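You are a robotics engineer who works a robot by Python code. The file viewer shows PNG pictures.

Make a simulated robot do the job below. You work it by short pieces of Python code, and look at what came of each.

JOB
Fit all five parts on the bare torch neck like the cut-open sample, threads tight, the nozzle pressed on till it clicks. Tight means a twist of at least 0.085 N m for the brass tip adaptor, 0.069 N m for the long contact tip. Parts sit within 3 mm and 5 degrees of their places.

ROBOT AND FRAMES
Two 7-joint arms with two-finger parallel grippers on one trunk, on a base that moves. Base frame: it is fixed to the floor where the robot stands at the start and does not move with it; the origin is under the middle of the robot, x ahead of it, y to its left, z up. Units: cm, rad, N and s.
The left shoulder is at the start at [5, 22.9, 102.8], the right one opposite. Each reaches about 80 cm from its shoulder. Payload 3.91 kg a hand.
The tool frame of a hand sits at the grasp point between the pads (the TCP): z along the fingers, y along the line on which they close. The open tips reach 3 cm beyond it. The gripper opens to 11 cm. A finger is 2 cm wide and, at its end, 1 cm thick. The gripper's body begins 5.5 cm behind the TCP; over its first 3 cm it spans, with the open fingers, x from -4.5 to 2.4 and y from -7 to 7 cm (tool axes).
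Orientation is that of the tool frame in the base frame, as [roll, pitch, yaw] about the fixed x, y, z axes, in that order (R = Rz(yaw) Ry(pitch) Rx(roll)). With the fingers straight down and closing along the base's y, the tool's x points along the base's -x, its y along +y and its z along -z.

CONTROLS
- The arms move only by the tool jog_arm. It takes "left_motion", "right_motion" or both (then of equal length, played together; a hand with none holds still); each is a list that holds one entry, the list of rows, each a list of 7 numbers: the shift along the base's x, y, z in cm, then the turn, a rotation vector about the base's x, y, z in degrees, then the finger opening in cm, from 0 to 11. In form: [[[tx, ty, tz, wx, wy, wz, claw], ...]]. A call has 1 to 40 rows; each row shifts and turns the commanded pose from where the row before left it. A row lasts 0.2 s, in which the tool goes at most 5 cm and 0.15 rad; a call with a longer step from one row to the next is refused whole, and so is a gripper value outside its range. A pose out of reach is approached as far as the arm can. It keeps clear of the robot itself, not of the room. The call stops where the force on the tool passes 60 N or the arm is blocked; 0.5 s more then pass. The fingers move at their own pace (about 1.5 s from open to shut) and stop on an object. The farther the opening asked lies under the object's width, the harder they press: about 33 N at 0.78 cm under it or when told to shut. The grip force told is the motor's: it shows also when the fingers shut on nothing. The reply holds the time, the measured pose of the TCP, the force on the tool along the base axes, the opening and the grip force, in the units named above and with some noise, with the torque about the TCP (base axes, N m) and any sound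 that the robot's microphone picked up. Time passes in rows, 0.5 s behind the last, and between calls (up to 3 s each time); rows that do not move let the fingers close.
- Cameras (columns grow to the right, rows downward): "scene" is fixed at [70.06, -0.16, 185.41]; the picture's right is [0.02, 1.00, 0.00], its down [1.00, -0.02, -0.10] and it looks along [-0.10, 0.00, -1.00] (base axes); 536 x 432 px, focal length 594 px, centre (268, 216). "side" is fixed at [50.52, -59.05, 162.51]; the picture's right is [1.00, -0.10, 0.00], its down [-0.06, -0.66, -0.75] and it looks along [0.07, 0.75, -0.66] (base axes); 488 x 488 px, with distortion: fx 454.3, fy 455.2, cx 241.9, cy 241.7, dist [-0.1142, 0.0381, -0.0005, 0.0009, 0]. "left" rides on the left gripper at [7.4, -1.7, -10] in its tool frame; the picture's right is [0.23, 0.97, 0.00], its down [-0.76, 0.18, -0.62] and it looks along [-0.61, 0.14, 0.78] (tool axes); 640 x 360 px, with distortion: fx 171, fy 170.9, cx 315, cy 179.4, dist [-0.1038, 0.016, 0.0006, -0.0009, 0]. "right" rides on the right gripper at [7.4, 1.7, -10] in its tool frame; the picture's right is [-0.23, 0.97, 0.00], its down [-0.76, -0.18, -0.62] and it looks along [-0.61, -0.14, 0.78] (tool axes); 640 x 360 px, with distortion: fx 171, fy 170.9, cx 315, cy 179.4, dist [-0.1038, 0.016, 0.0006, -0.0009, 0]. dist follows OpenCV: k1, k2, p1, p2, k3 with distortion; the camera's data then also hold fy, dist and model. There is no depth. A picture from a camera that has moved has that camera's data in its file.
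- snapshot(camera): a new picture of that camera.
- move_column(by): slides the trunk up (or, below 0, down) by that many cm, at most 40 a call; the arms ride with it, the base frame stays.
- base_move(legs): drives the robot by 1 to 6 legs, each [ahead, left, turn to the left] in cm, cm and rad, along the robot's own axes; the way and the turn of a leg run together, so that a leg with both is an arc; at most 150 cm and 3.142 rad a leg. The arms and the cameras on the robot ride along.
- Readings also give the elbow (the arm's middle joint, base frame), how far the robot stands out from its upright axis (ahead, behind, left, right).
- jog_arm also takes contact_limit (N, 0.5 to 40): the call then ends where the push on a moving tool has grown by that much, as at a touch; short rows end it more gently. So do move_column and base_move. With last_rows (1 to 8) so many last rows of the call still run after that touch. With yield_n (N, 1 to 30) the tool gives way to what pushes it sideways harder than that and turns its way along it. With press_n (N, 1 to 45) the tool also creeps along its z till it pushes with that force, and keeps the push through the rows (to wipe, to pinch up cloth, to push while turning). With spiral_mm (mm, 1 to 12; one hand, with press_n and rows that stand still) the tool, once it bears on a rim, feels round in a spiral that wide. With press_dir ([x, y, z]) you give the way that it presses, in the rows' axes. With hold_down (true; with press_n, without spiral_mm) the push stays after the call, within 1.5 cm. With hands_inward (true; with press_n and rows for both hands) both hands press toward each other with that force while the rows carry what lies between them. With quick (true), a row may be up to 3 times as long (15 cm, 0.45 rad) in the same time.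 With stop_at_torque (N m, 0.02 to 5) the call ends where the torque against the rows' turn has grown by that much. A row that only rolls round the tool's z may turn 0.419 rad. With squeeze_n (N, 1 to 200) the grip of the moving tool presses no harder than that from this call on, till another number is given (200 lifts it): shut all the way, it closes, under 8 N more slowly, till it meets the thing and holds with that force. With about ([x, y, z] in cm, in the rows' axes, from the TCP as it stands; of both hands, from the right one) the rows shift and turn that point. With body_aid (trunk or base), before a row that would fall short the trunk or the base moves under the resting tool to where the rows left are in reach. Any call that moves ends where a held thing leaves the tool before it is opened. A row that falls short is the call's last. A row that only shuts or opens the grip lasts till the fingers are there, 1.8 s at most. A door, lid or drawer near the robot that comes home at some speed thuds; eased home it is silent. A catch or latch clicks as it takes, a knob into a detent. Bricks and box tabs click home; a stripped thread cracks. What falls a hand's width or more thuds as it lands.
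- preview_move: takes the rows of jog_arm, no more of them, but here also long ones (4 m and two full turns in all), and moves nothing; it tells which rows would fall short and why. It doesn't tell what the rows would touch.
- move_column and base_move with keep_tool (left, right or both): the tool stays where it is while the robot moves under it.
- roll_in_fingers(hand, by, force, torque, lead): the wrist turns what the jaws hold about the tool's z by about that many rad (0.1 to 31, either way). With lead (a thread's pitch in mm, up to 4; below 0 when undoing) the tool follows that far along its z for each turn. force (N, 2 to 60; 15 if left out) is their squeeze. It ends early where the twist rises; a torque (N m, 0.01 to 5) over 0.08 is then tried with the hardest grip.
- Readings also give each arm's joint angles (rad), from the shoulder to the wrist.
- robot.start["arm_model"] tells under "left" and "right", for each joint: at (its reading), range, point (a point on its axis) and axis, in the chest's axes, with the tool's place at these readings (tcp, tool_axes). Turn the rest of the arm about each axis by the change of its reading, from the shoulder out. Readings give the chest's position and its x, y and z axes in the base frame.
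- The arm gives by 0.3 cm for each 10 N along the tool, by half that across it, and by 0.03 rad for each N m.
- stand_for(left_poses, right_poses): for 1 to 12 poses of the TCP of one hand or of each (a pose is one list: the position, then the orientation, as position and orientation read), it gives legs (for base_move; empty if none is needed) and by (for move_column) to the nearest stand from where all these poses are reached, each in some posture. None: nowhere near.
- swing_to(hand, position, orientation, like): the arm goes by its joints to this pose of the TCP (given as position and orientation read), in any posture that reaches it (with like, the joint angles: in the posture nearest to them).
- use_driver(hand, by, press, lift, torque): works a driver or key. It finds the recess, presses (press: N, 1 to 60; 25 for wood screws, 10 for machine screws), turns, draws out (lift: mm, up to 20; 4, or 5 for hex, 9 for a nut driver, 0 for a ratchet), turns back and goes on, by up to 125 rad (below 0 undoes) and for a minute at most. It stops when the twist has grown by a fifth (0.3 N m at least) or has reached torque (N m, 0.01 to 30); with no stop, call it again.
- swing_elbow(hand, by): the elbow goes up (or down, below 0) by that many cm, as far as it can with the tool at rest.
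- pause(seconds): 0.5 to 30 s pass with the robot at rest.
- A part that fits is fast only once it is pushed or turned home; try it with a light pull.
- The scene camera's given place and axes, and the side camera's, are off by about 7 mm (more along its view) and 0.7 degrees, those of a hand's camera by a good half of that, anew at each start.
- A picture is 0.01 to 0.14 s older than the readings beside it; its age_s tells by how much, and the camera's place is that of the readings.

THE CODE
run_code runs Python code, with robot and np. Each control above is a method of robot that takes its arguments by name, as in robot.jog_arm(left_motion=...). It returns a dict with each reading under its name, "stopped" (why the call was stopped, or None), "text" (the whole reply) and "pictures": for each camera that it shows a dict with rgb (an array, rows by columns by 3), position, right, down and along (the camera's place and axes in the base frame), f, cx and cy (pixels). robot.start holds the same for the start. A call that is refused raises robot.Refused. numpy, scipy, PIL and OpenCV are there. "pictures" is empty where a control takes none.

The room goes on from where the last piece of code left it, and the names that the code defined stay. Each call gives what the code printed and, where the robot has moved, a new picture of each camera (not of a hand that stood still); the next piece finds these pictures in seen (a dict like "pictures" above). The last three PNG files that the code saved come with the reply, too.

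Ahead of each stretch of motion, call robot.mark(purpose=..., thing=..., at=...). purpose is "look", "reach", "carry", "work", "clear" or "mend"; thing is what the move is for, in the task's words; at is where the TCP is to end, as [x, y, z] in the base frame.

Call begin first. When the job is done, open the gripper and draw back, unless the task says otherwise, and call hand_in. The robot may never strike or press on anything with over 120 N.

Request:
begin()

```text
The code runs in /workdir/runs/start0.
t: 0.0
left_position: [40.27, 10.74, 121.32]
left_orientation: [3.14, 0.001, -3.139]
left_contact_force: [0.3, 0.0, 0.6]
left_ft_torque: [0.02, 0.01, -0.05]
left_gripper_width: 11.02
left_gripper_force: 0.0
left_joint angles: [2.491, 0.339, -1.752, 1.178, -0.792, 2.011, -2.203]
left_elbow: [23.78, 31.04, 126.12]
right_position: [32.05, -14.63, 121.89]
right_orientation: [3.141, 0.0, -3.141]
right_contact_force: [0.5, 0.3, 0.0]
right_ft_torque: [0.0, 0.0, -0.01]
right_gripper_width: 11.03
right_gripper_force: 0.0
right_joint angles: [2.639, 0.55, -1.742, 1.494, -0.656, 2.011, -2.061]
right_elbow: [18.66, -37.41, 126.64]
trunk travel left (down, up): [-24.8, 25.5]
robot x, y, heading: [-0.26, -0.06, 0.003]
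stands out: [45.0, 29.5, 38.2, 44.1]
chest position: [-0.01, -0.06, 102.84]
chest axes: [[1.0, 0.0, 0.0], [0.0, 1.0, 0.0], [0.0, 0.0, 1.0]]
at 0 s; pictures: scene, right, left, side
```

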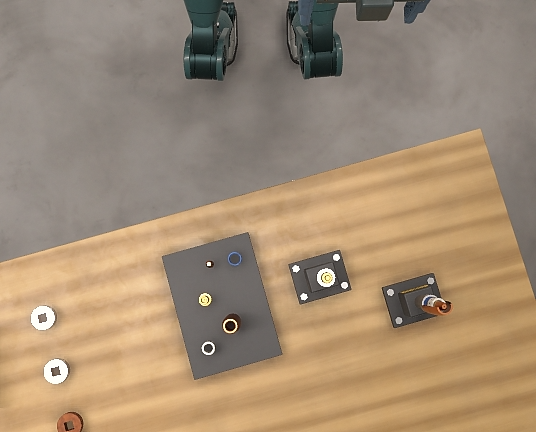

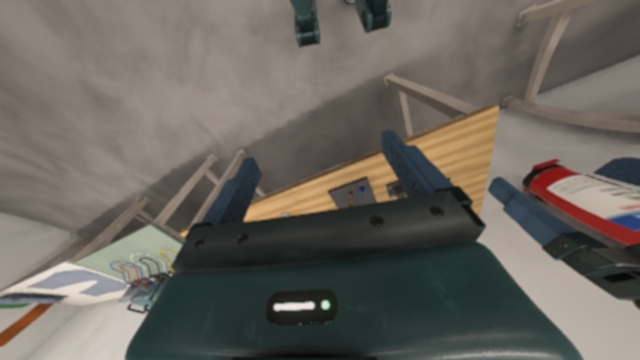

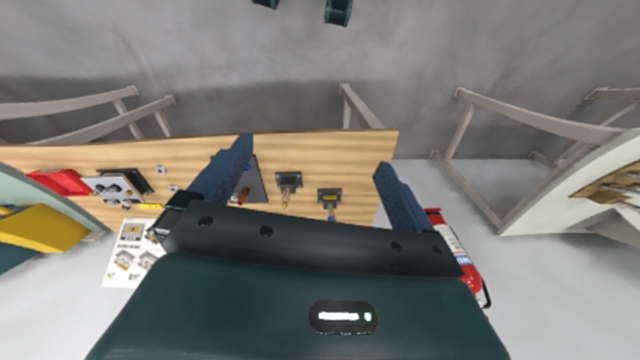

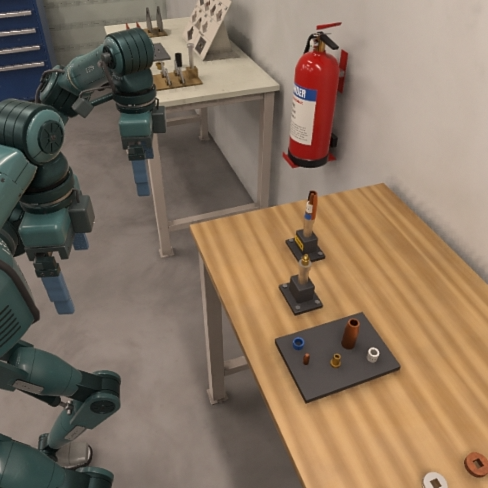

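```python
from PIL import Image
import cv2, json
s=robot.start
print(s.keys())
for k,v in s['pictures'].items():
    print(k,{a:(b if a!='rgb' else b.shape) for a,b in v.items()})
print(s['arm_model'])
def crop(p,box,k,name):
    rgb=p['rgb'] if isinstance(p,dict) else p
    im=Image.fromarray(np.clip(rgb,0,255).astype(np.uint8)).crop(box)
    im=im.resize((im.width*k,im.height*k),Image.BICUBIC); im.save(name)
crop(s['pictures']['scene'],(150,220,470,390),4,'a.png')
crop(s['pictures']['side'],(260,180,410,410),5,'b.png')
```

```text
dict_keys(['stopped', 'text', 't', 'left_position', 'left_orientation', 'left_contact_force', 'left_ft_torque', 'left_gripper_width', 'left_gripper_force', 'left_joint angles', 'left_elbow', 'right_position', 'right_orientation', 'right_contact_force', 'right_ft_torque', 'right_gripper_width', 'right_gripper_force', 'right_joint angles', 'right_elbow', 'trunk travel left (down, up)', 'robot x, y, heading', 'stands out', 'chest position', 'chest axes', 'pictures', 'arm_model'])
scene {'position': array([ 7.0060e+01, -1.6000e-01,  1.8541e+02]), 'right': array([0.0207, 0.9998, 0.    ]), 'down': array([ 0.9953, -0.0206, -0.0951]), 'along': array([-0.0951,  0.002 , -0.9955]), 'f': 593.5, 'cx': 268.0, 'cy': 216.0, 'age_s': 0.083, 'rgb': (432, 536, 3)}
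right {'position': array([ 24.89, -12.86, 131.98]), 'right': array([0.2257, 0.9742, 0.0013]), 'down': array([ 0.7616, -0.1773,  0.6234]), 'along': array([ 0.6076, -0.1397, -0.7819]), 'f': 171.0, 'cx': 315.0, 'cy': 179.4, 'fy': 170.9, 'dist': array([-0.1038,  0.016 ,  0.0006, -0.0009,  0.    ]), 'model': 'radial', 'age_s': 0.09, 'rgb': (360, 640, 3)}
left {'position': array([ 32.88,   8.84, 131.31]), 'right': array([-0.2282,  0.9736, -0.001 ]), 'down': array([0.7622, 0.1793, 0.6221]), 'along': array([ 0.6058,  0.1413, -0.783 ]), 'f': 171.0, 'cx': 315.0, 'cy': 179.4, 'fy': 170.9, 'dist': array([-0.1038,  0.016 ,  0.0006, -0.0009,  0.    ]), 'model': 'radial', 'age_s': 0.088, 'rgb': (360, 640, 3)}
side {'position': array([ 50.52, -59.05, 162.51]), 'right': array([ 0.9952, -0.0981,  0.    ]), 'down': array([-0.0649, -0.6586, -0.7497]), 'along': array([ 0.0736,  0.7461, -0.6617]), 'f': 454.3, 'cx': 241.9, 'cy': 241.7, 'fy': 455.2, 'dist': array([-0.1142,  0.0381, -0.0005,  0.0009,  0.    ]), 'model': 'radial', 'age_s': 0.087, 'rgb': (488, 488, 3)}
{'left': {'at': [2.49041, 0.33842, -1.75301, 1.17792, -0.79168, 2.00992, -2.20226], 'range': [[-1.15192, 2.96706], [-0.40143, 2.56563], [-2.56563, 2.56563], [0.03491, 2.51327], [-2.86234, 2.86234], [-2.00713, 2.00713], [-3.00197, 3.00197]], 'point': [[5.0, 16.46, 0.0], [5.0, 22.9, 0.0], [10.32, 25.99, 6.98], [23.41, 31.34, 23.56], [29.33, 25.65, 28.92], [40.25, 10.76, 37.6], [40.25, 10.76, 32.1]], 'axis': [[0.0, -1.0, 0.0], [-0.7954, 0.0, 0.6061], [-0.5717, -0.332, -0.7503], [0.7458, 0.1709, -0.6439], [-0.5348, 0.7299, -0.4257], [0.8067, 0.591, -0.0001], [-0.0003, 0.0005, 1.0]], 'slides': [False, False, False, False, False, False, False], 'tcp': [40.25, 10.75, 18.6], 'tool_axes': [[-1.0, -0.0009, -0.0003], [-0.0009, 1.0, -0.0005], [0.0003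, -0.0005, -1.0]]}, 'right': {'at': [2.63946, 0.54908, -1.74114, 1.49453, -0.65589, 2.00992, -2.06123], 'range': [[-1.15192, 2.96706], [-0.40143, 2.56563], [-2.56563, 2.56563], [0.03491, 2.51327], [-2.86234, 2.86234], [-2.00713, 2.00713], [-3.00197, 3.00197]], 'point': [[5.0, -16.46, 0.0], [5.0, -22.9, 0.0], [8.82, -27.75, 6.95], [18.52, -37.4, 23.92], [23.37, -30.9, 29.43], [32.07, -14.62, 38.11], [32.07, -14.62, 32.61]], 'axis': [[0.0, -1.0, 0.0], [0.8765, 0.0, -0.4813], [0.4106, -0.522, 0.7477], [-0.8213, 0.1446, 0.5519], [0.4263, 0.7984, 0.4252], [-0.8821, 0.471, -0.0001], [0.0001, 0.0, -1.0]], 'slides': [False, False, False, False, False, False, False], 'tcp': [32.07, -14.62, 19.11], 'tool_axes': [[-1.0, 0.0, -0.0001], [0.0, 1.0, 0.0], [0.0001, 0.0, -1.0]]}}
at 0 s; pictures: a.png, b.png
```

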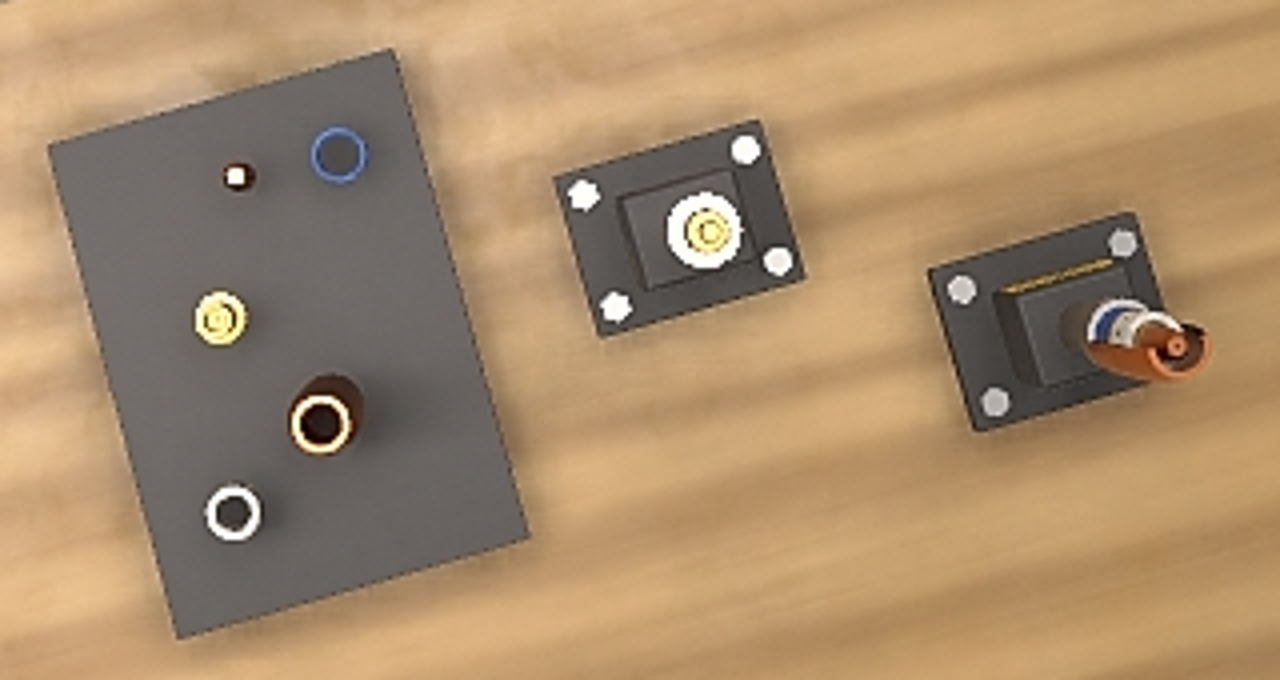

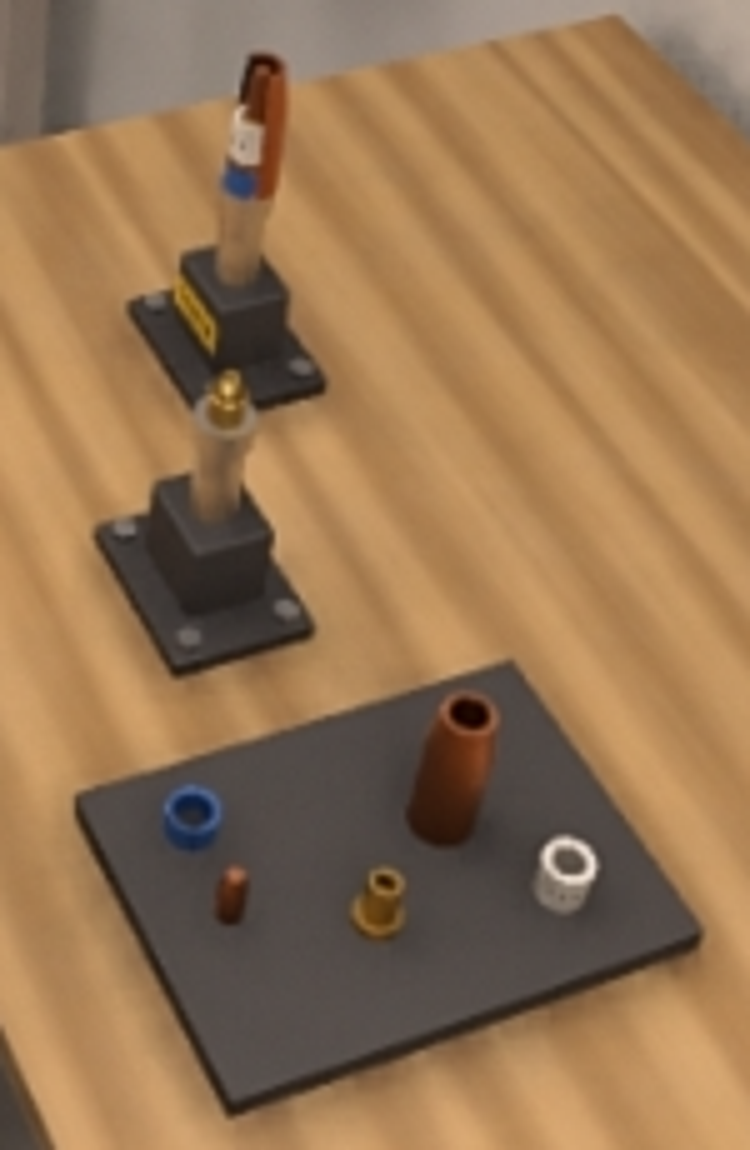

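```python
def snaps(cam,n=6):
    ps=[]
    for i in range(n):
        r=robot.snapshot(camera=cam); ps.append(r['pictures'][cam])
    p=dict(ps[-1]); p['rgb']=np.mean([q['rgb'].astype(float) for q in ps],0)
    return p
P={c:snaps(c,10) for c in ['scene','side','left']}
def K(p):
    return np.array([[p['f'],0,p['cx']],[0,p.get('fy',p['f']),p['cy']],[0,0,1.]])
def Rm(p): return np.array([p['right'],p['down'],p['along']],float)
def ray(p,uv):
    d=p.get('dist',np.zeros(5))
    xy=cv2.undistortPointsIter(np.array([[uv]],float),K(p),np.array(d,float),None,None,(3,100,1e-9))[0,0]
    v=Rm(p).T@np.array([xy[0],xy[1],1.]); return np.array(p['position'],float),v/np.linalg.norm(v)
def proj(p,X):
    X=np.atleast_2d(np.array(X,float)); Y=(X-p['position'])@Rm(p).T
    uv,_=cv2.projectPoints(Y,np.zeros(3),np.zeros(3),K(p),np.array(p.get('dist',np.zeros(5)),float))
    return uv[:,0].squeeze()
def tri(*obs):
    A=np.zeros((3,3));b=np.zeros(3)
    rs=[ray(p,uv) for p,uv in obs]
    for o,v in rs:
        M=np.eye(3)-np.outer(v,v);A+=M;b+=M@o
    X=np.linalg.solve(A,b)
    return X,[round(float(np.linalg.norm(np.cross(X-o,v))),3) for o,v in rs]
def atz(p,uv,z):
    o,v=ray(p,uv); return o+v*(z-o[2])/v[2]
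np.set_printoptions(precision=3,suppress=True,linewidth=150)
sc=lambda x,y:(150+x/4-.5,220+y/4-.5)
sd=lambda x,y:(260+x/5-.5,180+y/5-.5)
for n,a,b in [('mat1',(50,146),(230,1103)),('mat2',(394,49),(77,797)),('mat3',(528,536),(511,661)),('mat4',(178,638),(701,932)),
 ('blue',(338,154),(192,806)),('tip',(236,176),(235,872)),('brass',(217,320),(386,879)),('noz',(321,424),(470,712)),('white',(233,513),(568,858)),('neck',(709,232),(230,378)),('sample',(1177,346),(265,65)),
 ('bolt1',(583,194),(189,637)),('bolt2',(745,149),(124,528)),('bolt3',(615,306),(287,608))]:
    print(n,*tri((P['scene'],sc(*a)),(P['side'],sd(*b))))
crop(P['side'],(280,183,335,320),9,'a.png')
crop(P['side'],(280,310,390,380),10,'b.png')
crop(P['scene'],(400,280,465,325),16,'c.png')
```

```text
mat1 [ 66.667 -17.781  85.751] [0.251, 0.251]
mat2 [62.999 -3.34  85.731] [0.137, 0.137]
mat3 [83.177  1.874 85.675] [0.221, 0.221]
mat4 [ 86.905 -12.561  85.652] [0.327, 0.327]
blue [67.323 -5.629 87.584] [0.224, 0.224]
tip [68.151 -9.712 88.747] [0.232, 0.232]
brass [ 73.947 -10.557  88.589] [0.222, 0.222]
noz [77.814 -6.134 92.827] [0.228, 0.228]
white [ 81.646 -10.027  87.979] [0.29, 0.29]
neck [70.753  8.53  97.626] [0.196, 0.196]
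sample [ 75.071  24.139 102.303] [0.092, 0.092]
bolt1 [69.196  4.461 86.   ] [0.185, 0.185]
bolt2 [67.457 11.286 85.913] [0.189, 0.189]
bolt3 [73.862  5.675 85.996] [0.18, 0.18]
at 0 s; pictures: a.png, b.png, c.png
```

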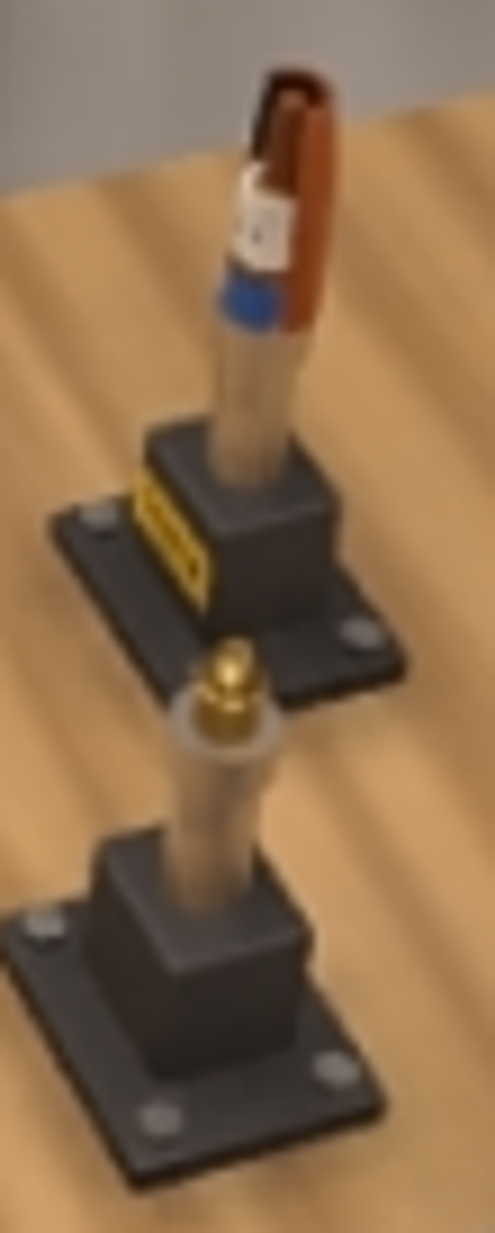

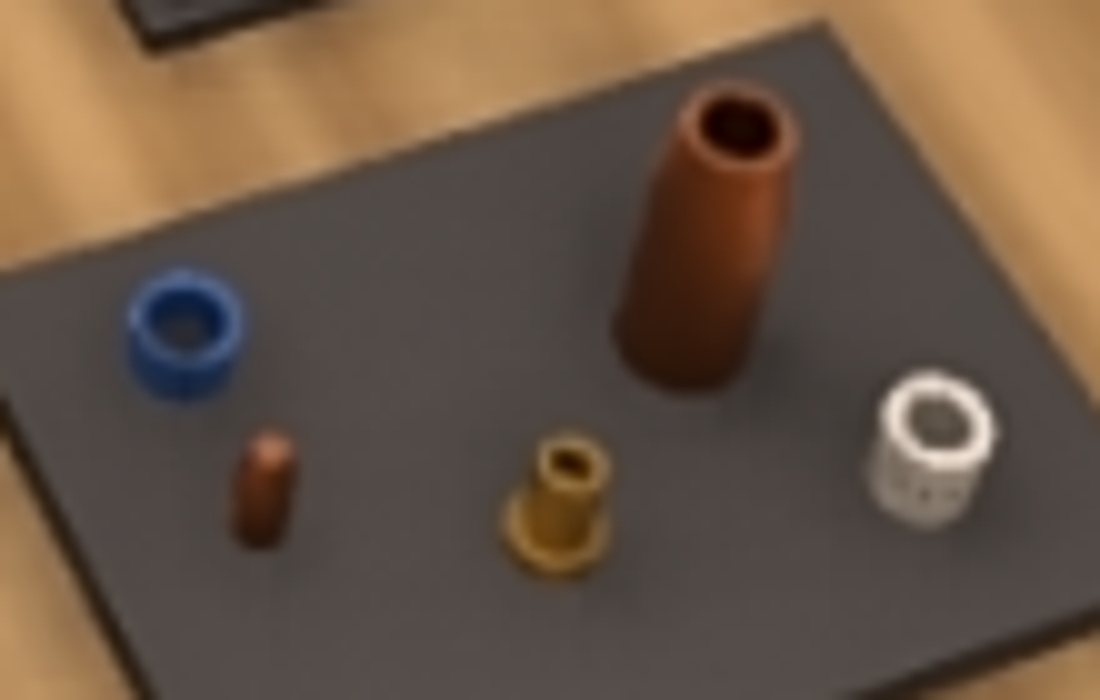

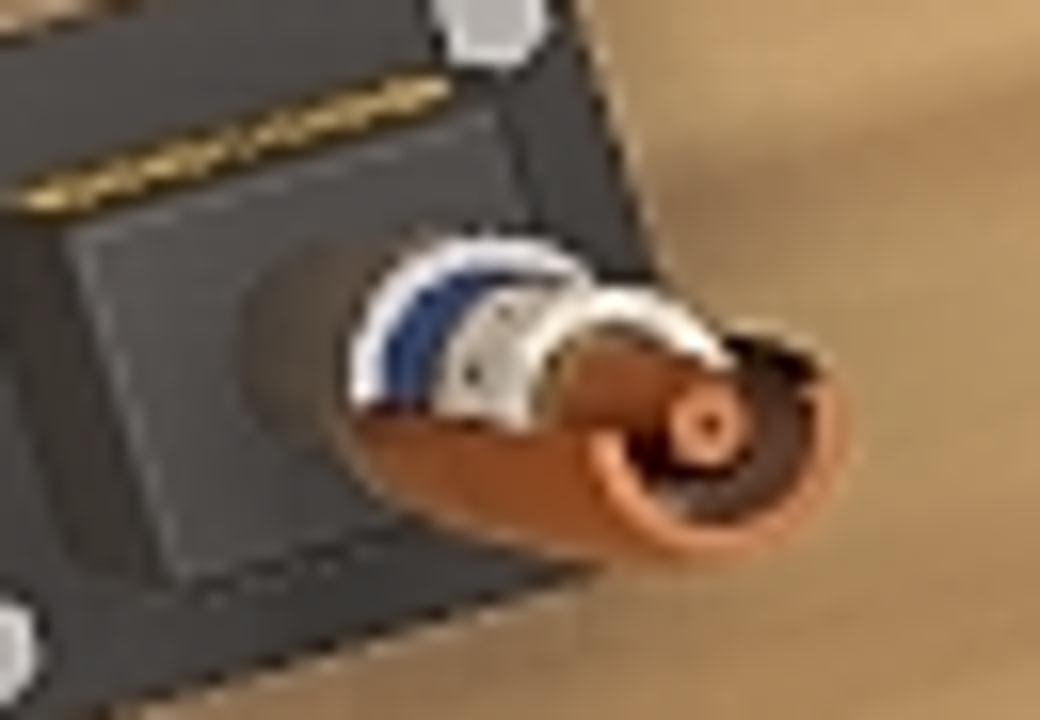

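```python
P['right']=snaps('right',10)
crop(P['left'],(160,100,480,260),4,'a.png')
crop(P['right'],(160,100,480,260),4,'b.png')
crop(P['side'],(0,0,488,488),2,'c.png')
for uv in [(0,262),(481,129),(535,310)]: print(atz(P['scene'],uv,85))
print('knee L',tri((P['scene'],(321,62)),(P['side'],(101,392))))
o=[np.pi,0,np.pi]
poses=[[67.3,-5.6,89]+o,[81.6,-10,89]+o,[70.75,8.5,99]+o,[70.75,8.5,112]+o,[77.8,-6.1,105]+o]
print(robot.stand_for(left_poses=poses)['text'])
print(robot.stand_for(right_poses=poses)['text'])
```

```text
[ 67.326 -45.322  85.   ]
[46.167 37.059 85.   ]
[77.199 44.405 85.   ]
knee L (array([16.406, 14.452, 40.523]), [1.133, 1.133])
legs: [[30.0, -22.5, 0.0]]
by: 0.0
legs: [[22.5, 7.5, 0.0], [0.0, 0.0, 0.262]]
by: 10.0
at 0 s; pictures: scene, side, a.png, b.png, c.png
```

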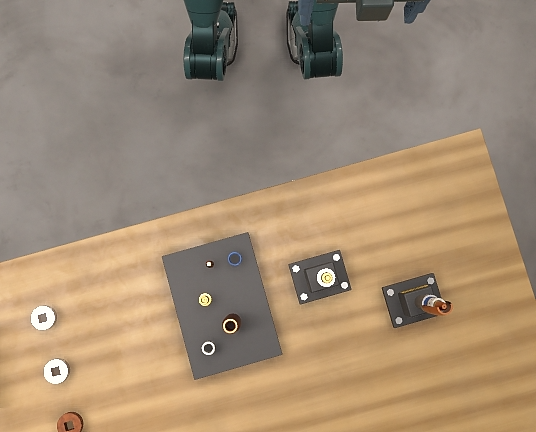

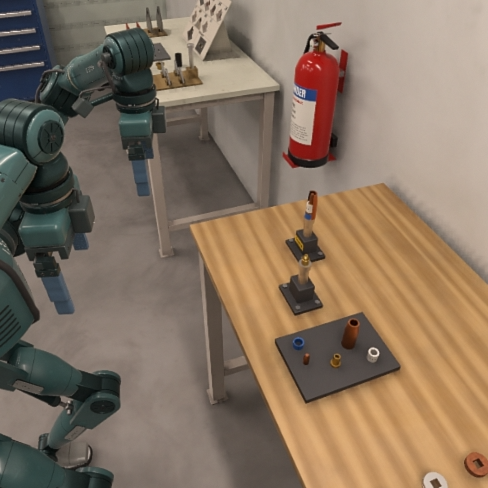

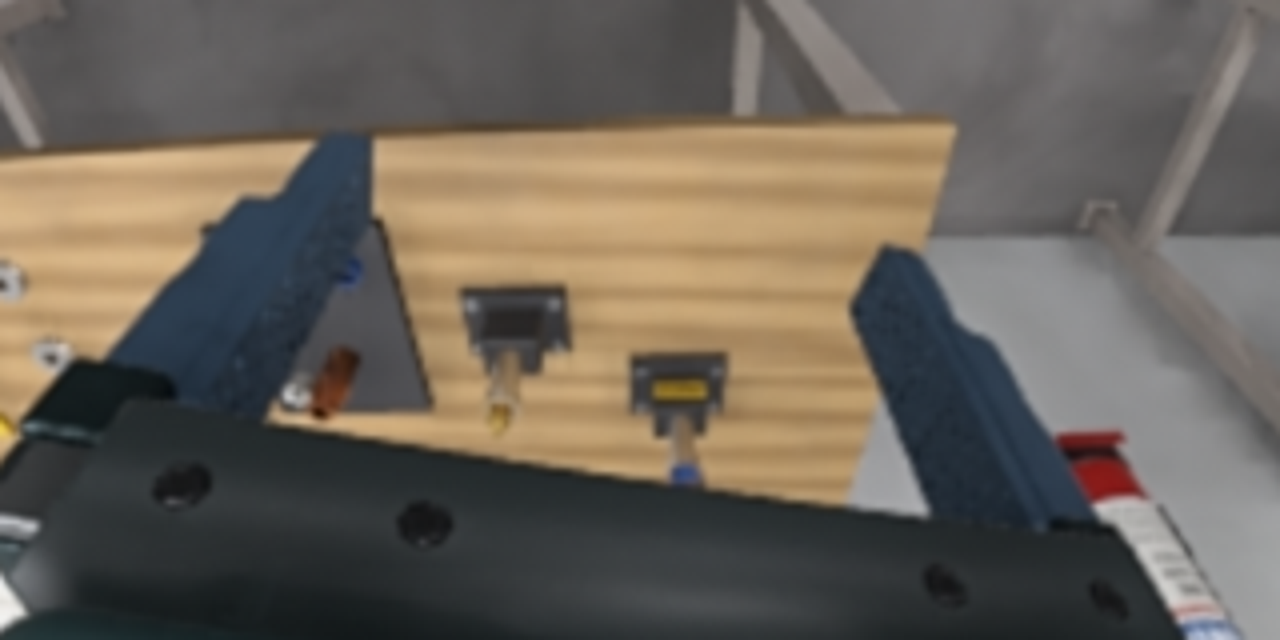

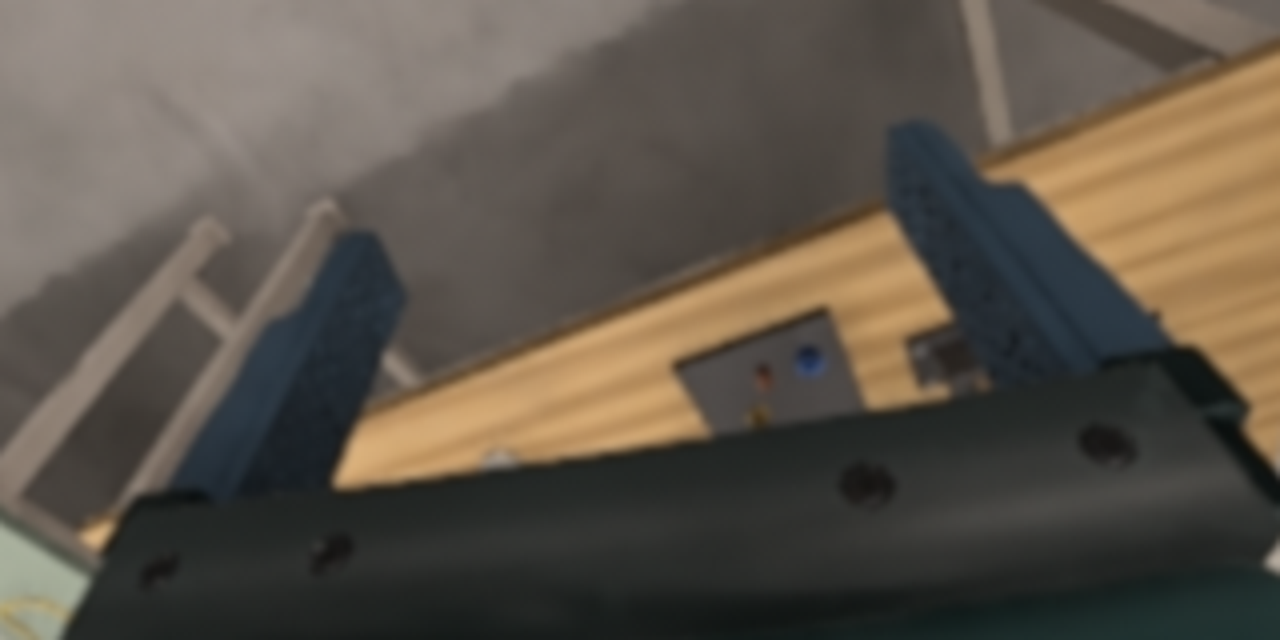

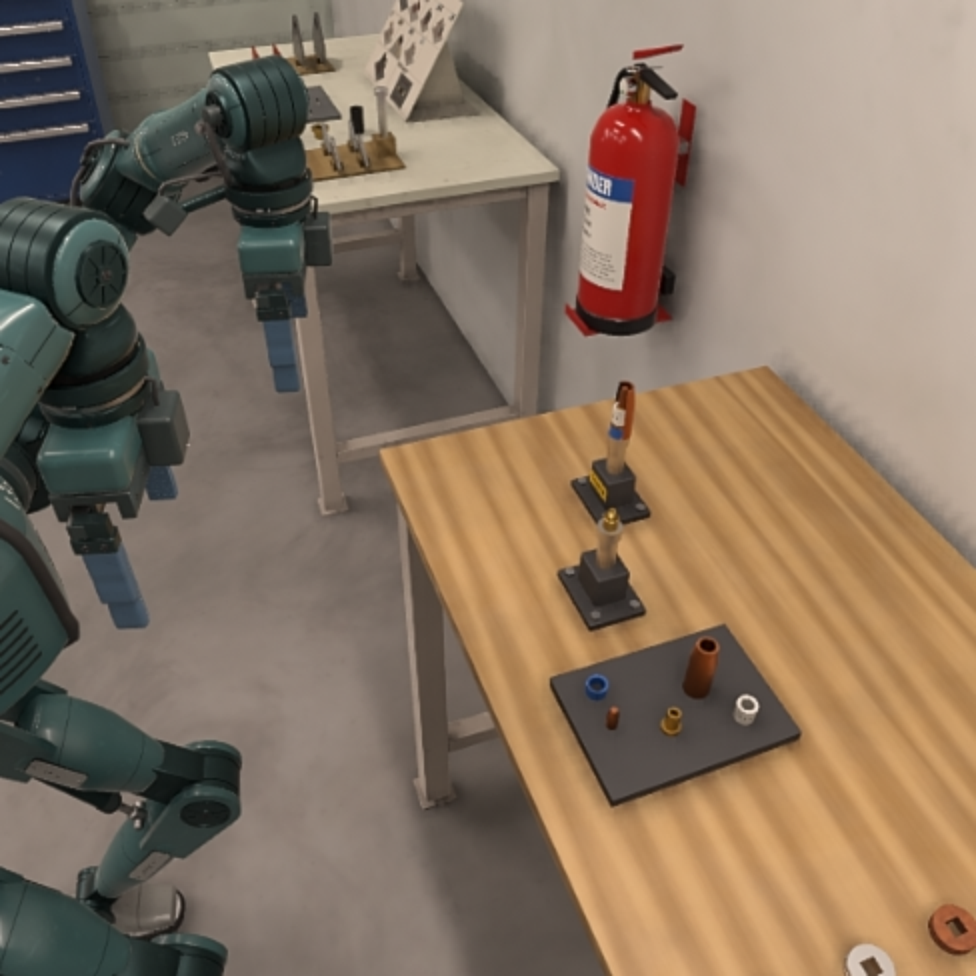

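```python
from scipy.spatial.transform import Rotation as Ro
from scipy.optimize import least_squares
AM=s['arm_model']['left']
def fk(q):
    pts=np.array(AM['point'],float);ax=np.array(AM['axis'],float)
    R=np.eye(3);t=np.zeros(3);J=[]
    for i in range(7):
        J.append(R@pts[i]+t)
        Ri=Ro.from_rotvec(ax[i]/np.linalg.norm(ax[i])*(q[i]-AM['at'][i])).as_matrix()
        t=t+R@(pts[i]-Ri@pts[i]);R=R@Ri
    return R@np.array(AM['tcp'])+t, R@np.array(AM['tool_axes']).T, J
rng=np.array(AM['range'])
def Rdown(yaw): return Ro.from_euler('xyz',[np.pi,0,np.pi+yaw]).as_matrix()
def ik(p,R,q0):
    q0=np.clip(q0,rng[:,0]+1e-3,rng[:,1]-1e-3)
    def f(q):
        a,b,_=fk(q); return np.r_[a-p,20*Ro.from_matrix(b@R.T).as_rotvec(),0.02*(q-q0)]
    r=least_squares(f,q0,bounds=(rng[:,0],rng[:,1])); return r.x,np.linalg.norm(r.fun[:6])
T=[[67.3,-5.6,89],[70.75,8.5,99],[70.75,8.5,111],[81.6,-10,89],[77.8,-6.1,106]]
for bx,by,h,dz,yaw in [(24,-18,-0.3,0,0),(24,-18,-0.3,10,0),(22,-20,-0.3,10,-.3),(26,-22,-0.3,0,-.3)]:
    print(bx,by,h,dz)
    q=np.array(AM['at']);Rb=Ro.from_euler('z',h).as_matrix();p0=fk(q)[0]
    for t in T:
        p1=Rb.T@(np.array(t)-[bx,by,102.84+dz])
        for a in np.linspace(0,1,8)[1:]:
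            q,e=ik(p0+(p1-p0)*a,Rb.T@Rdown(yaw),q)
        p0=p1
        print('  ',q,round(e,2),'elbow',Rb@fk(q)[2][3]+[bx,by,102.84+dz])
```

```text
24 -18 -0.3 0
   [ 2.229  1.012 -2.162  2.127 -1.293  1.39  -1.854] 0.0 elbow [ 57.194  22.299 112.866]
   [ 2.483  1.329 -2.109  1.897 -1.265  1.842 -2.289] 0.0 elbow [ 50.397  28.889 109.392]
   [ 2.727  1.106 -2.174  1.624 -1.072  2.007 -2.365] 0.0 elbow [ 50.424  26.032 116.453]
   [ 2.082  0.654 -2.208  1.468 -1.129  1.33  -2.212] 0.0 elbow [ 62.611  12.44  114.32 ]
   [ 2.399  0.724 -2.127  1.442 -0.995  1.699 -2.259] 0.0 elbow [ 57.703  15.715 120.071]
24 -18 -0.3 10
   [ 2.03   0.969 -2.292  2.128 -1.522  1.157 -1.785] 0.0 elbow [ 59.496  20.855 119.976]
   [ 2.353  1.416 -2.247  2.009 -1.43   1.615 -2.285] 0.0 elbow [ 49.644  29.855 116.397]
   [ 2.526  1.3   -2.111  1.862 -1.231  1.875 -2.294] 0.0 elbow [ 50.524  28.556 120.37 ]
   [ 1.846  0.67  -2.161  1.47  -1.296  1.19  -2.16 ] 0.0 elbow [ 64.426  12.263 118.654]
   [ 2.207  0.834 -2.082  1.628 -1.161  1.538 -2.163] 0.0 elbow [ 59.541  17.789 125.191]
22 -20 -0.3 10
   [ 1.964  1.048 -2.211  2.069 -1.537  1.222 -2.19 ] 0.0 elbow [ 56.56   20.569 118.193]
   [ 2.239  1.424 -2.133  1.913 -1.451  1.634 -2.675] 0.0 elbow [ 47.821  27.828 115.85 ]
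   [ 2.413  1.311 -2.003  1.768 -1.289  1.908 -2.682] 0.0 elbow [ 49.041  26.48  119.541]
   [ 1.786  0.708 -2.081  1.391 -1.332  1.245 -2.54 ] 0.0 elbow [ 62.351  11.2   117.167]
   [ 2.136  0.868 -2.003  1.551 -1.218  1.594 -2.533] 0.0 elbow [ 57.905  16.399 123.603]
26 -22 -0.3 0
   [ 2.204  1.207 -2.09   2.23  -1.353  1.506 -2.184] 0.0 elbow [ 56.222  22.311 109.519]
   [ 2.43   1.479 -1.967  1.936 -1.326  1.971 -2.65 ] 0.0 elbow [ 50.088  26.661 105.867]
   [ 2.967  1.156 -2.421  1.657 -1.067  2.007 -2.751] 0.66 elbow [ 49.459  23.854 116.082]
   [ 2.237  0.731 -2.393  1.611 -1.08   1.252 -2.546] 0.0 elbow [ 62.243  11.375 116.508]
   [ 2.579  0.8   -2.322  1.56  -0.939  1.656 -2.614] 0.0 elbow [ 56.467  14.755 121.27 ]
at 0 s; pictures: none, as the robot has not moved
```

```python
V={}   # hand views
def view(name,n=8):
    ps=[];pos=[];Rs=[];ws=[];F=[];Tq=[]
    for i in range(n):
        r=robot.snapshot(camera='left'); ps.append(r['pictures']['left'])
        if 'left_position' in r:
            pos.append(r['left_position']);Rs.append(r['left_orientation']);ws.append(r['left_gripper_width']);F.append(r['left_contact_force']);Tq.append(r['left_ft_torque'])
    p=dict(ps[-1]); p['rgb']=np.mean([q['rgb'].astype(float) for q in ps],0)
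    for k in ['position','right','down','along']: p[k]=np.mean([q[k] for q in ps],0)
    p['pos_sd']=np.std([q['position'] for q in ps],0)
    if pos:
        p['tcp']=np.mean(pos,0);p['R']=Ro.from_euler('xyz',Rs).mean().as_matrix();p['w']=np.mean(ws);p['F']=np.mean(F,0);p['T']=np.mean(Tq,0);p['tcp_sd']=np.std(pos,0)
    V[name]=p;return p
p=view('start'); print({k:v for k,v in p.items() if k!='rgb'})
robot.mark(purpose='reach',thing='blue insulator ring',at=[61.7,-16.6,121.3])
r=robot.base_move(legs=[[22.3,-11.8,-0.3]]); print(r['text'])
p=view('stand'); print({k:v for k,v in p.items() if k!='rgb'})
```

```text
{'position': array([ 32.88,   8.84, 131.31]), 'right': array([-0.228,  0.974, -0.001]), 'down': array([0.762, 0.179, 0.622]), 'along': array([ 0.606,  0.141, -0.783]), 'f': 171.0, 'cx': 315.0, 'cy': 179.4, 'fy': 170.9, 'dist': array([-0.104,  0.016,  0.001, -0.001,  0.   ]), 'model': 'radial', 'age_s': 0.088, 'pos_sd': array([0., 0., 0.])}
t: 2.1
left_position: [61.86, -16.25, 121.35]
left_orientation: [-3.141, 0.0, 2.846]
left_contact_force: [0.1, 0.7, 0.4]
left_ft_torque: [0.02, 0.01, 0.0]
left_gripper_width: 11.02
left_gripper_force: 0.0
left_joint angles: [2.491, 0.339, -1.752, 1.178, -0.792, 2.011, -2.203]
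left_elbow: [52.04, 8.45, 126.41]
right_position: [46.59, -38.04, 121.88]
right_orientation: [3.141, 0.0, 2.844]
right_contact_force: [0.9, 0.0, 0.3]
right_ft_torque: [0.0, 0.04, -0.01]
right_gripper_width: 11.03
right_gripper_force: 0.1
right_joint angles: [2.639, 0.55, -1.742, 1.494, -0.656, 2.011, -2.061]
right_elbow: [27.12, -55.76, 126.4]
trunk travel left (down, up): [-24.8, 25.5]
robot x, y, heading: [19.98, -14.59, -0.298]
stands out: [45.0, 29.5, 38.2, 44.1]
chest position: [20.1, -14.76, 102.76]
chest axes: [[0.9561, -0.2931, -0.0001], [0.2931, 0.9561, 0.0002], [0.0, -0.0002, 1.0]]
{'position': array([ 54.24, -15.75, 131.37]), 'right': array([0.068, 0.998, 0.001]), 'down': array([ 0.78 , -0.054,  0.623]), 'along': array([ 0.621, -0.042, -0.782]), 'f': 171.0, 'cx': 315.0, 'cy': 179.4, 'fy': 170.9, 'dist': array([-0.104,  0.016,  0.001, -0.001,  0.   ]), 'model': 'radial', 'age_s': 0.062, 'pos_sd': array([0., 0., 0.])}
at 2 s; pictures: scene, right, left, side
```

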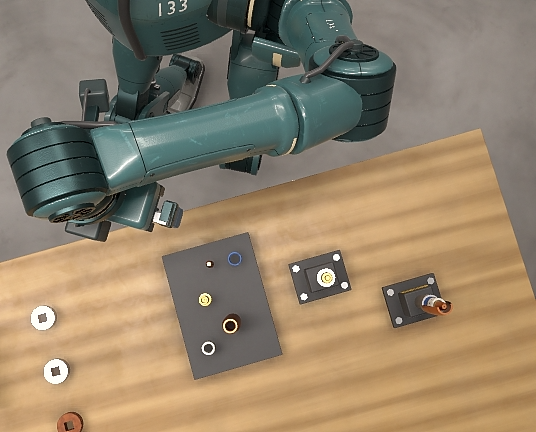

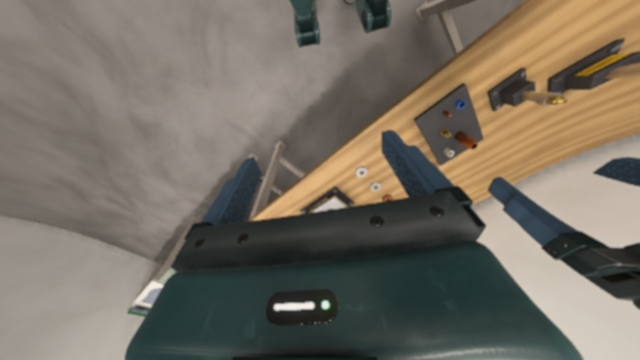

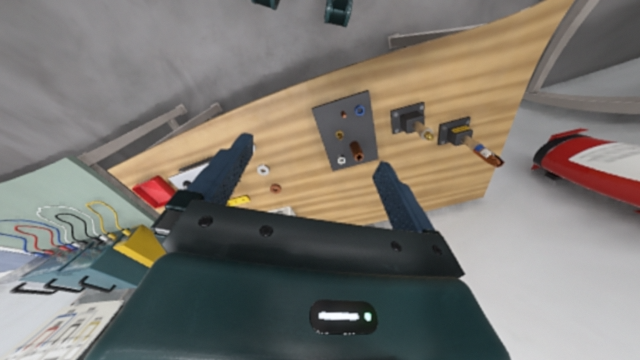

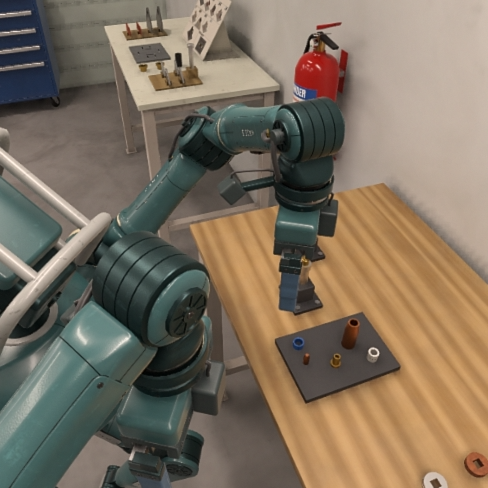

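```python
LOG=[s,r]
last=r
def pose():
    return np.array(last['left_position'],float),Ro.from_euler('xyz',last['left_orientation']).as_matrix()
def brief(r):
    keep=[l for l in r['text'].split('\n') if not l.startswith(('right_','trunk','robot x','stands','chest axes','left_elbow'))]
    print('\n'.join(keep))
def rec(r,show=True):
    global last
    last=r;LOG.append(r)
    if show: brief(r)
    return r
def jog(rows,show=True,**kw):
    return rec(robot.jog_arm(left_motion=[[[float(x) for x in row] for row in rows]],**kw),show)
def plan(wps,yaw,claw,step=3.5,rot=(0,1),claw0=None,p0=None,R0=None,smooth=2.0):
    a,b=pose(); p0=a if p0 is None else np.array(p0,float); R0=b if R0 is None else R0
    pts=np.array([p0]+[np.array(w,float) for w in wps])
    d=np.r_[0,np.cumsum(np.linalg.norm(np.diff(pts,axis=0),axis=1))];L=d[-1]
    u=np.linspace(0,L,401);C=np.stack([np.interp(u,d,pts[:,i]) for i in range(3)],1)
    if len(wps)>1:
        k=int(400*smooth/L); C=np.array([C[i-min(k,i,400-i):i+min(k,i,400-i)+1].mean(0) for i in range(401)])
    rv=Ro.from_matrix(Rdown(yaw)@R0.T).as_rotvec() if yaw is not None else np.zeros(3)
    for n in range(2,41):
        t=np.linspace(0,1,n+1); e=0.4*t+0.6*(3*t**2-2*t**3)
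        Q=np.stack([np.interp(e*L,u,C[:,i]) for i in range(3)],1)
        f=np.clip((e-rot[0])/(rot[1]-rot[0]),0,1)
        if np.linalg.norm(np.diff(Q,axis=0),axis=1).max()<=step and np.diff(f).max()*np.linalg.norm(rv)<=0.145: break
    c=np.full(n,claw) if claw0 is None else np.linspace(claw0,claw,n+1)[1:]
    return [list(np.r_[Q[i+1]-Q[i],np.degrees(rv*(f[i+1]-f[i])),c[i]]) for i in range(n)]
def pv(wl):
    p,R=pose();rows=[]
    for w,y in wl:
        rows.append([float(x) for x in np.r_[np.array(w)-p,np.degrees(Ro.from_matrix(Rdown(y)@R.T).as_rotvec()),5]]);p=np.array(w,float);R=Rdown(y)
    print(robot.preview_move(left_motion=[rows])['text'])
pv([([66,-7.5,102],.35),([67.3,-5.6,93],1.0),([67.3,-5.6,88.7],1.0),([67.3,-5.6,101],1.0),([70.75,8.5,103],.4),([70.75,8.5,98],.4),([70.75,8.5,103],.4),([81.6,-10,100],.4),([81.6,-10,88.7],.4),([77.8,-6.1,108],.4),([70.75,8.5,110],.4)])
robot.mark(purpose='reach',thing='blue insulator ring',at=[66,-7.5,102])
rows=plan([[66,-7.5,102]],0.3,7,claw0=11,step=4.5);print(len(rows))
jog(rows)
p=view('v1');p['read']=last
V['stand']['read']=LOG[1];V['start']['read']=s
crop(p,(200,0,640,260),3,'a.png')
```

```text
every row is in reach
7
t: 4.0
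left_position: [65.89, -7.52, 101.92]
left_orientation: [3.139, 0.0, -2.847]
left_contact_force: [-0.8, 0.5, -0.1]
left_ft_torque: [-0.01, -0.02, 0.0]
left_gripper_width: 7.01
left_gripper_force: 0.1
left_joint angles: [2.447, 0.735, -2.117, 1.805, -0.955, 1.545, -1.667]
left joints allow a turn about the tool's z of: [1.396, -4.887]
chest position: [20.14, -14.78, 102.75]
at 4 s; pictures: scene, left, side, a.png
```

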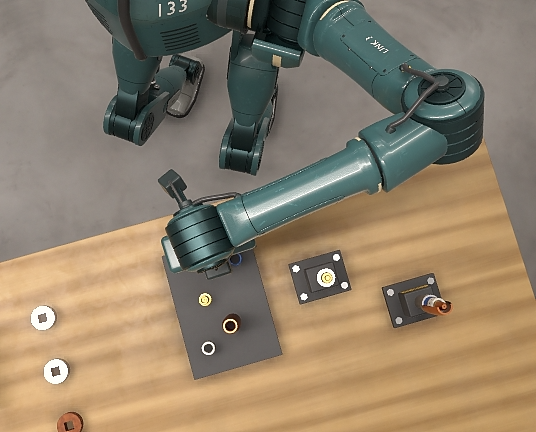

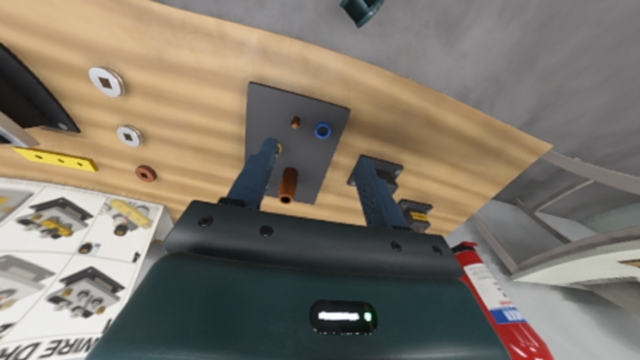

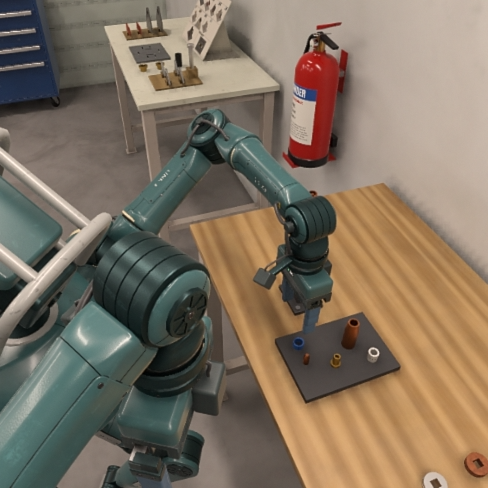

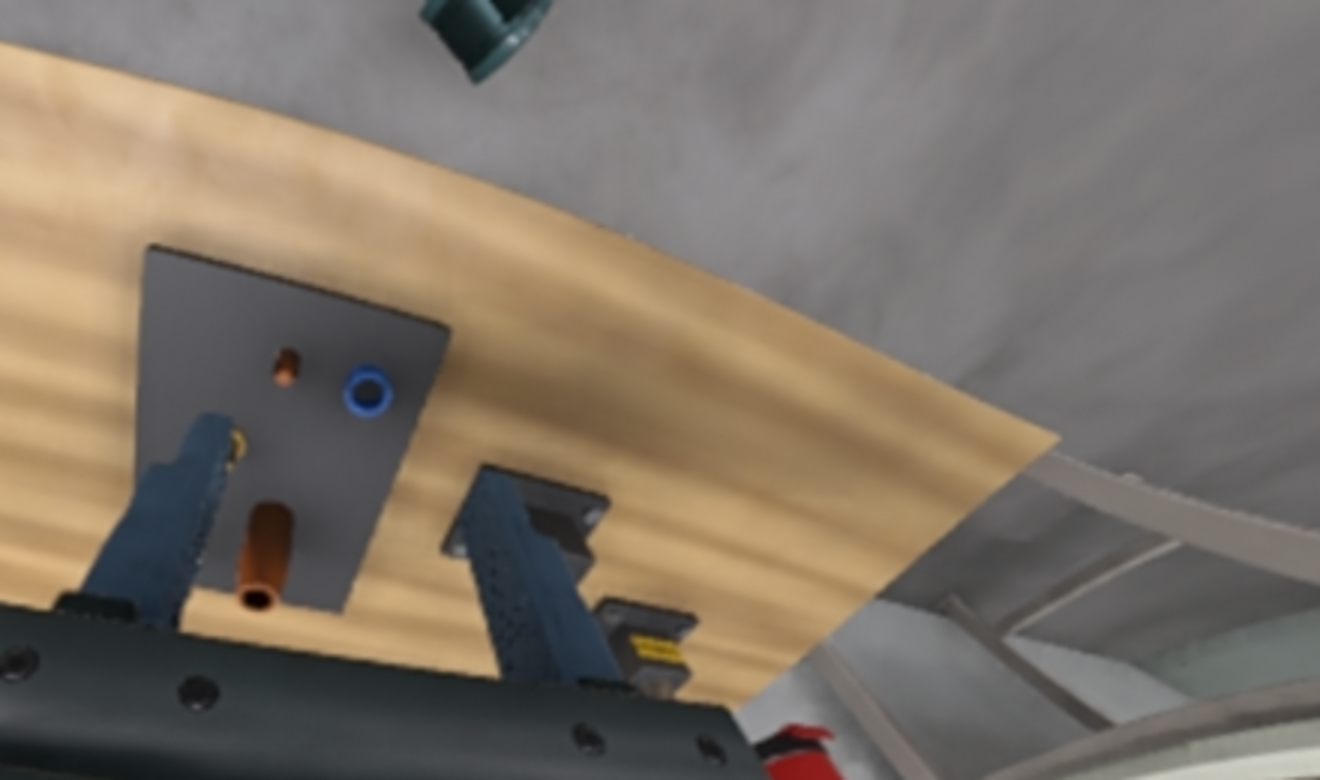

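```python
print(tri((V['stand'],(359.5,110.5)),(V['v1'],(322.3,131)),(V['start'],(246.5,168))))
print(atz(V['v1'],(322.3,131),87.3))
for k in V:
    p=V[k];r=p['read'];R=Ro.from_euler('xyz',r['left_orientation']).as_matrix()
    print(k,R.T@(p['position']-r['left_position']),(Rm(p)@R).ravel(), [repr(float(x)) for x in p['right']])
crop(V['stand'],(300,70,520,190),6,'a.png')
```

```text
(array([67.603, -5.324, 87.308]), [0.063, 0.147, 0.208])
[67.721 -5.213 87.3  ]
start [  7.385  -1.865 -10.   ] [ 0.226  0.974  0.002 -0.763  0.178 -0.621 -0.605  0.138  0.784] ['-0.2282', '0.9736000000000001', '-0.001']
stand [  7.435  -1.747 -10.019] [ 0.225  0.974 -0.001 -0.762  0.175 -0.623 -0.607  0.141  0.782] ['0.0684', '0.9976000000000002', '0.0007']
v1 [  7.32   -1.745 -10.095] [ 0.227  0.974  0.001 -0.762  0.179 -0.622 -0.606  0.141  0.783] ['-0.5004', '0.8658', '0.0012']
at 4 s; pictures: a.png
```

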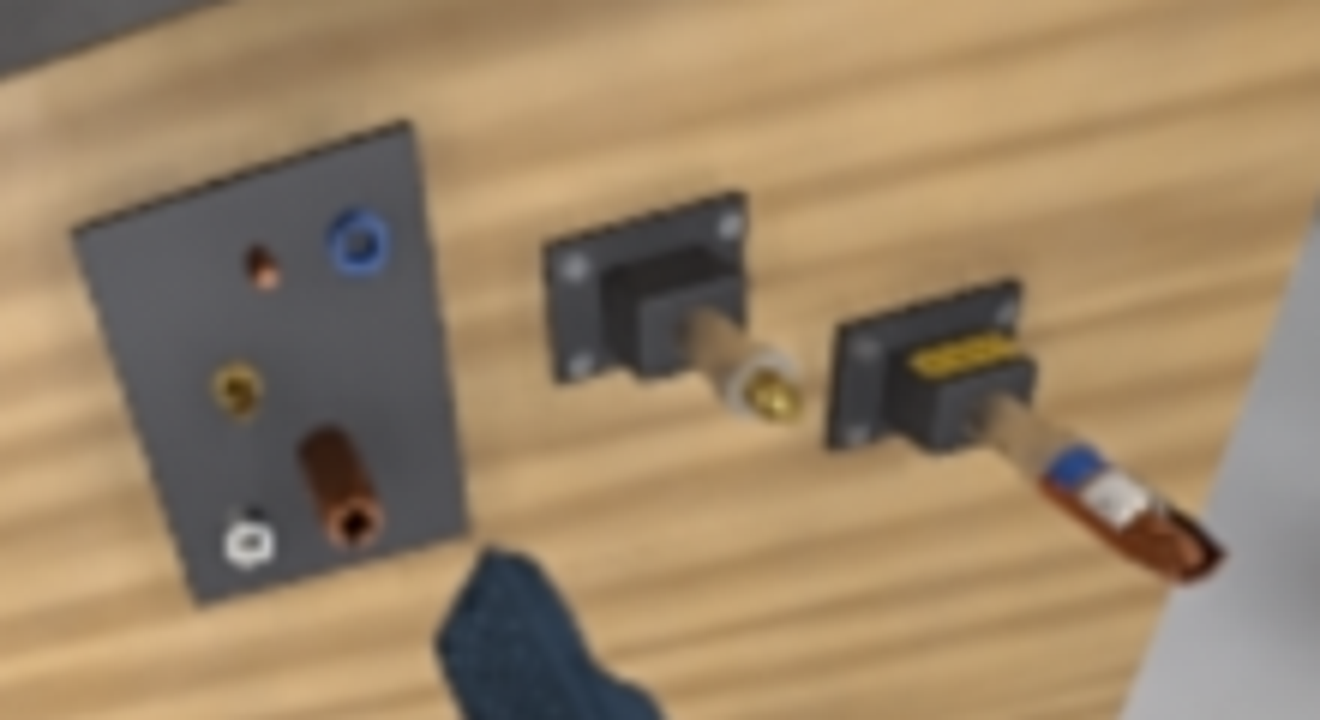

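```python
robot.mark(purpose='reach',thing='blue insulator ring',at=[67.6,-5.35,92.5])
rows=plan([[67.6,-5.35,92.5]],1.05,4.4,claw0=7,step=4.5);print(len(rows))
jog(rows)
def look(name,n=8):
    p=view(name,n);p['read']=last;return p
p=look('v2')
crop(p,(200,40,480,240),5,'a.png')
r=robot.snapshot(camera='left');print(r['text'],r.keys())
P['side2']=snaps('side',6)
crop(P['side2'],(250,280,410,410),6,'b.png')
```

```text
7
t: 5.9
left_position: [67.76, -5.36, 92.66]
left_orientation: [-3.139, -0.005, -2.086]
left_contact_force: [-0.2, 0.1, -0.9]
left_ft_torque: [0.0, -0.03, 0.01]
left_gripper_width: 4.38
left_gripper_force: 0.1
left_joint angles: [2.274, 0.841, -2.171, 1.906, -1.157, 1.391, -0.899]
left joints allow a turn about the tool's z of: [2.094, -4.014]
chest position: [20.14, -14.79, 102.75]
taken dict_keys(['stopped', 'text', 'taken', 'pictures'])
at 6 s; pictures: scene, left, side, a.png, b.png
```

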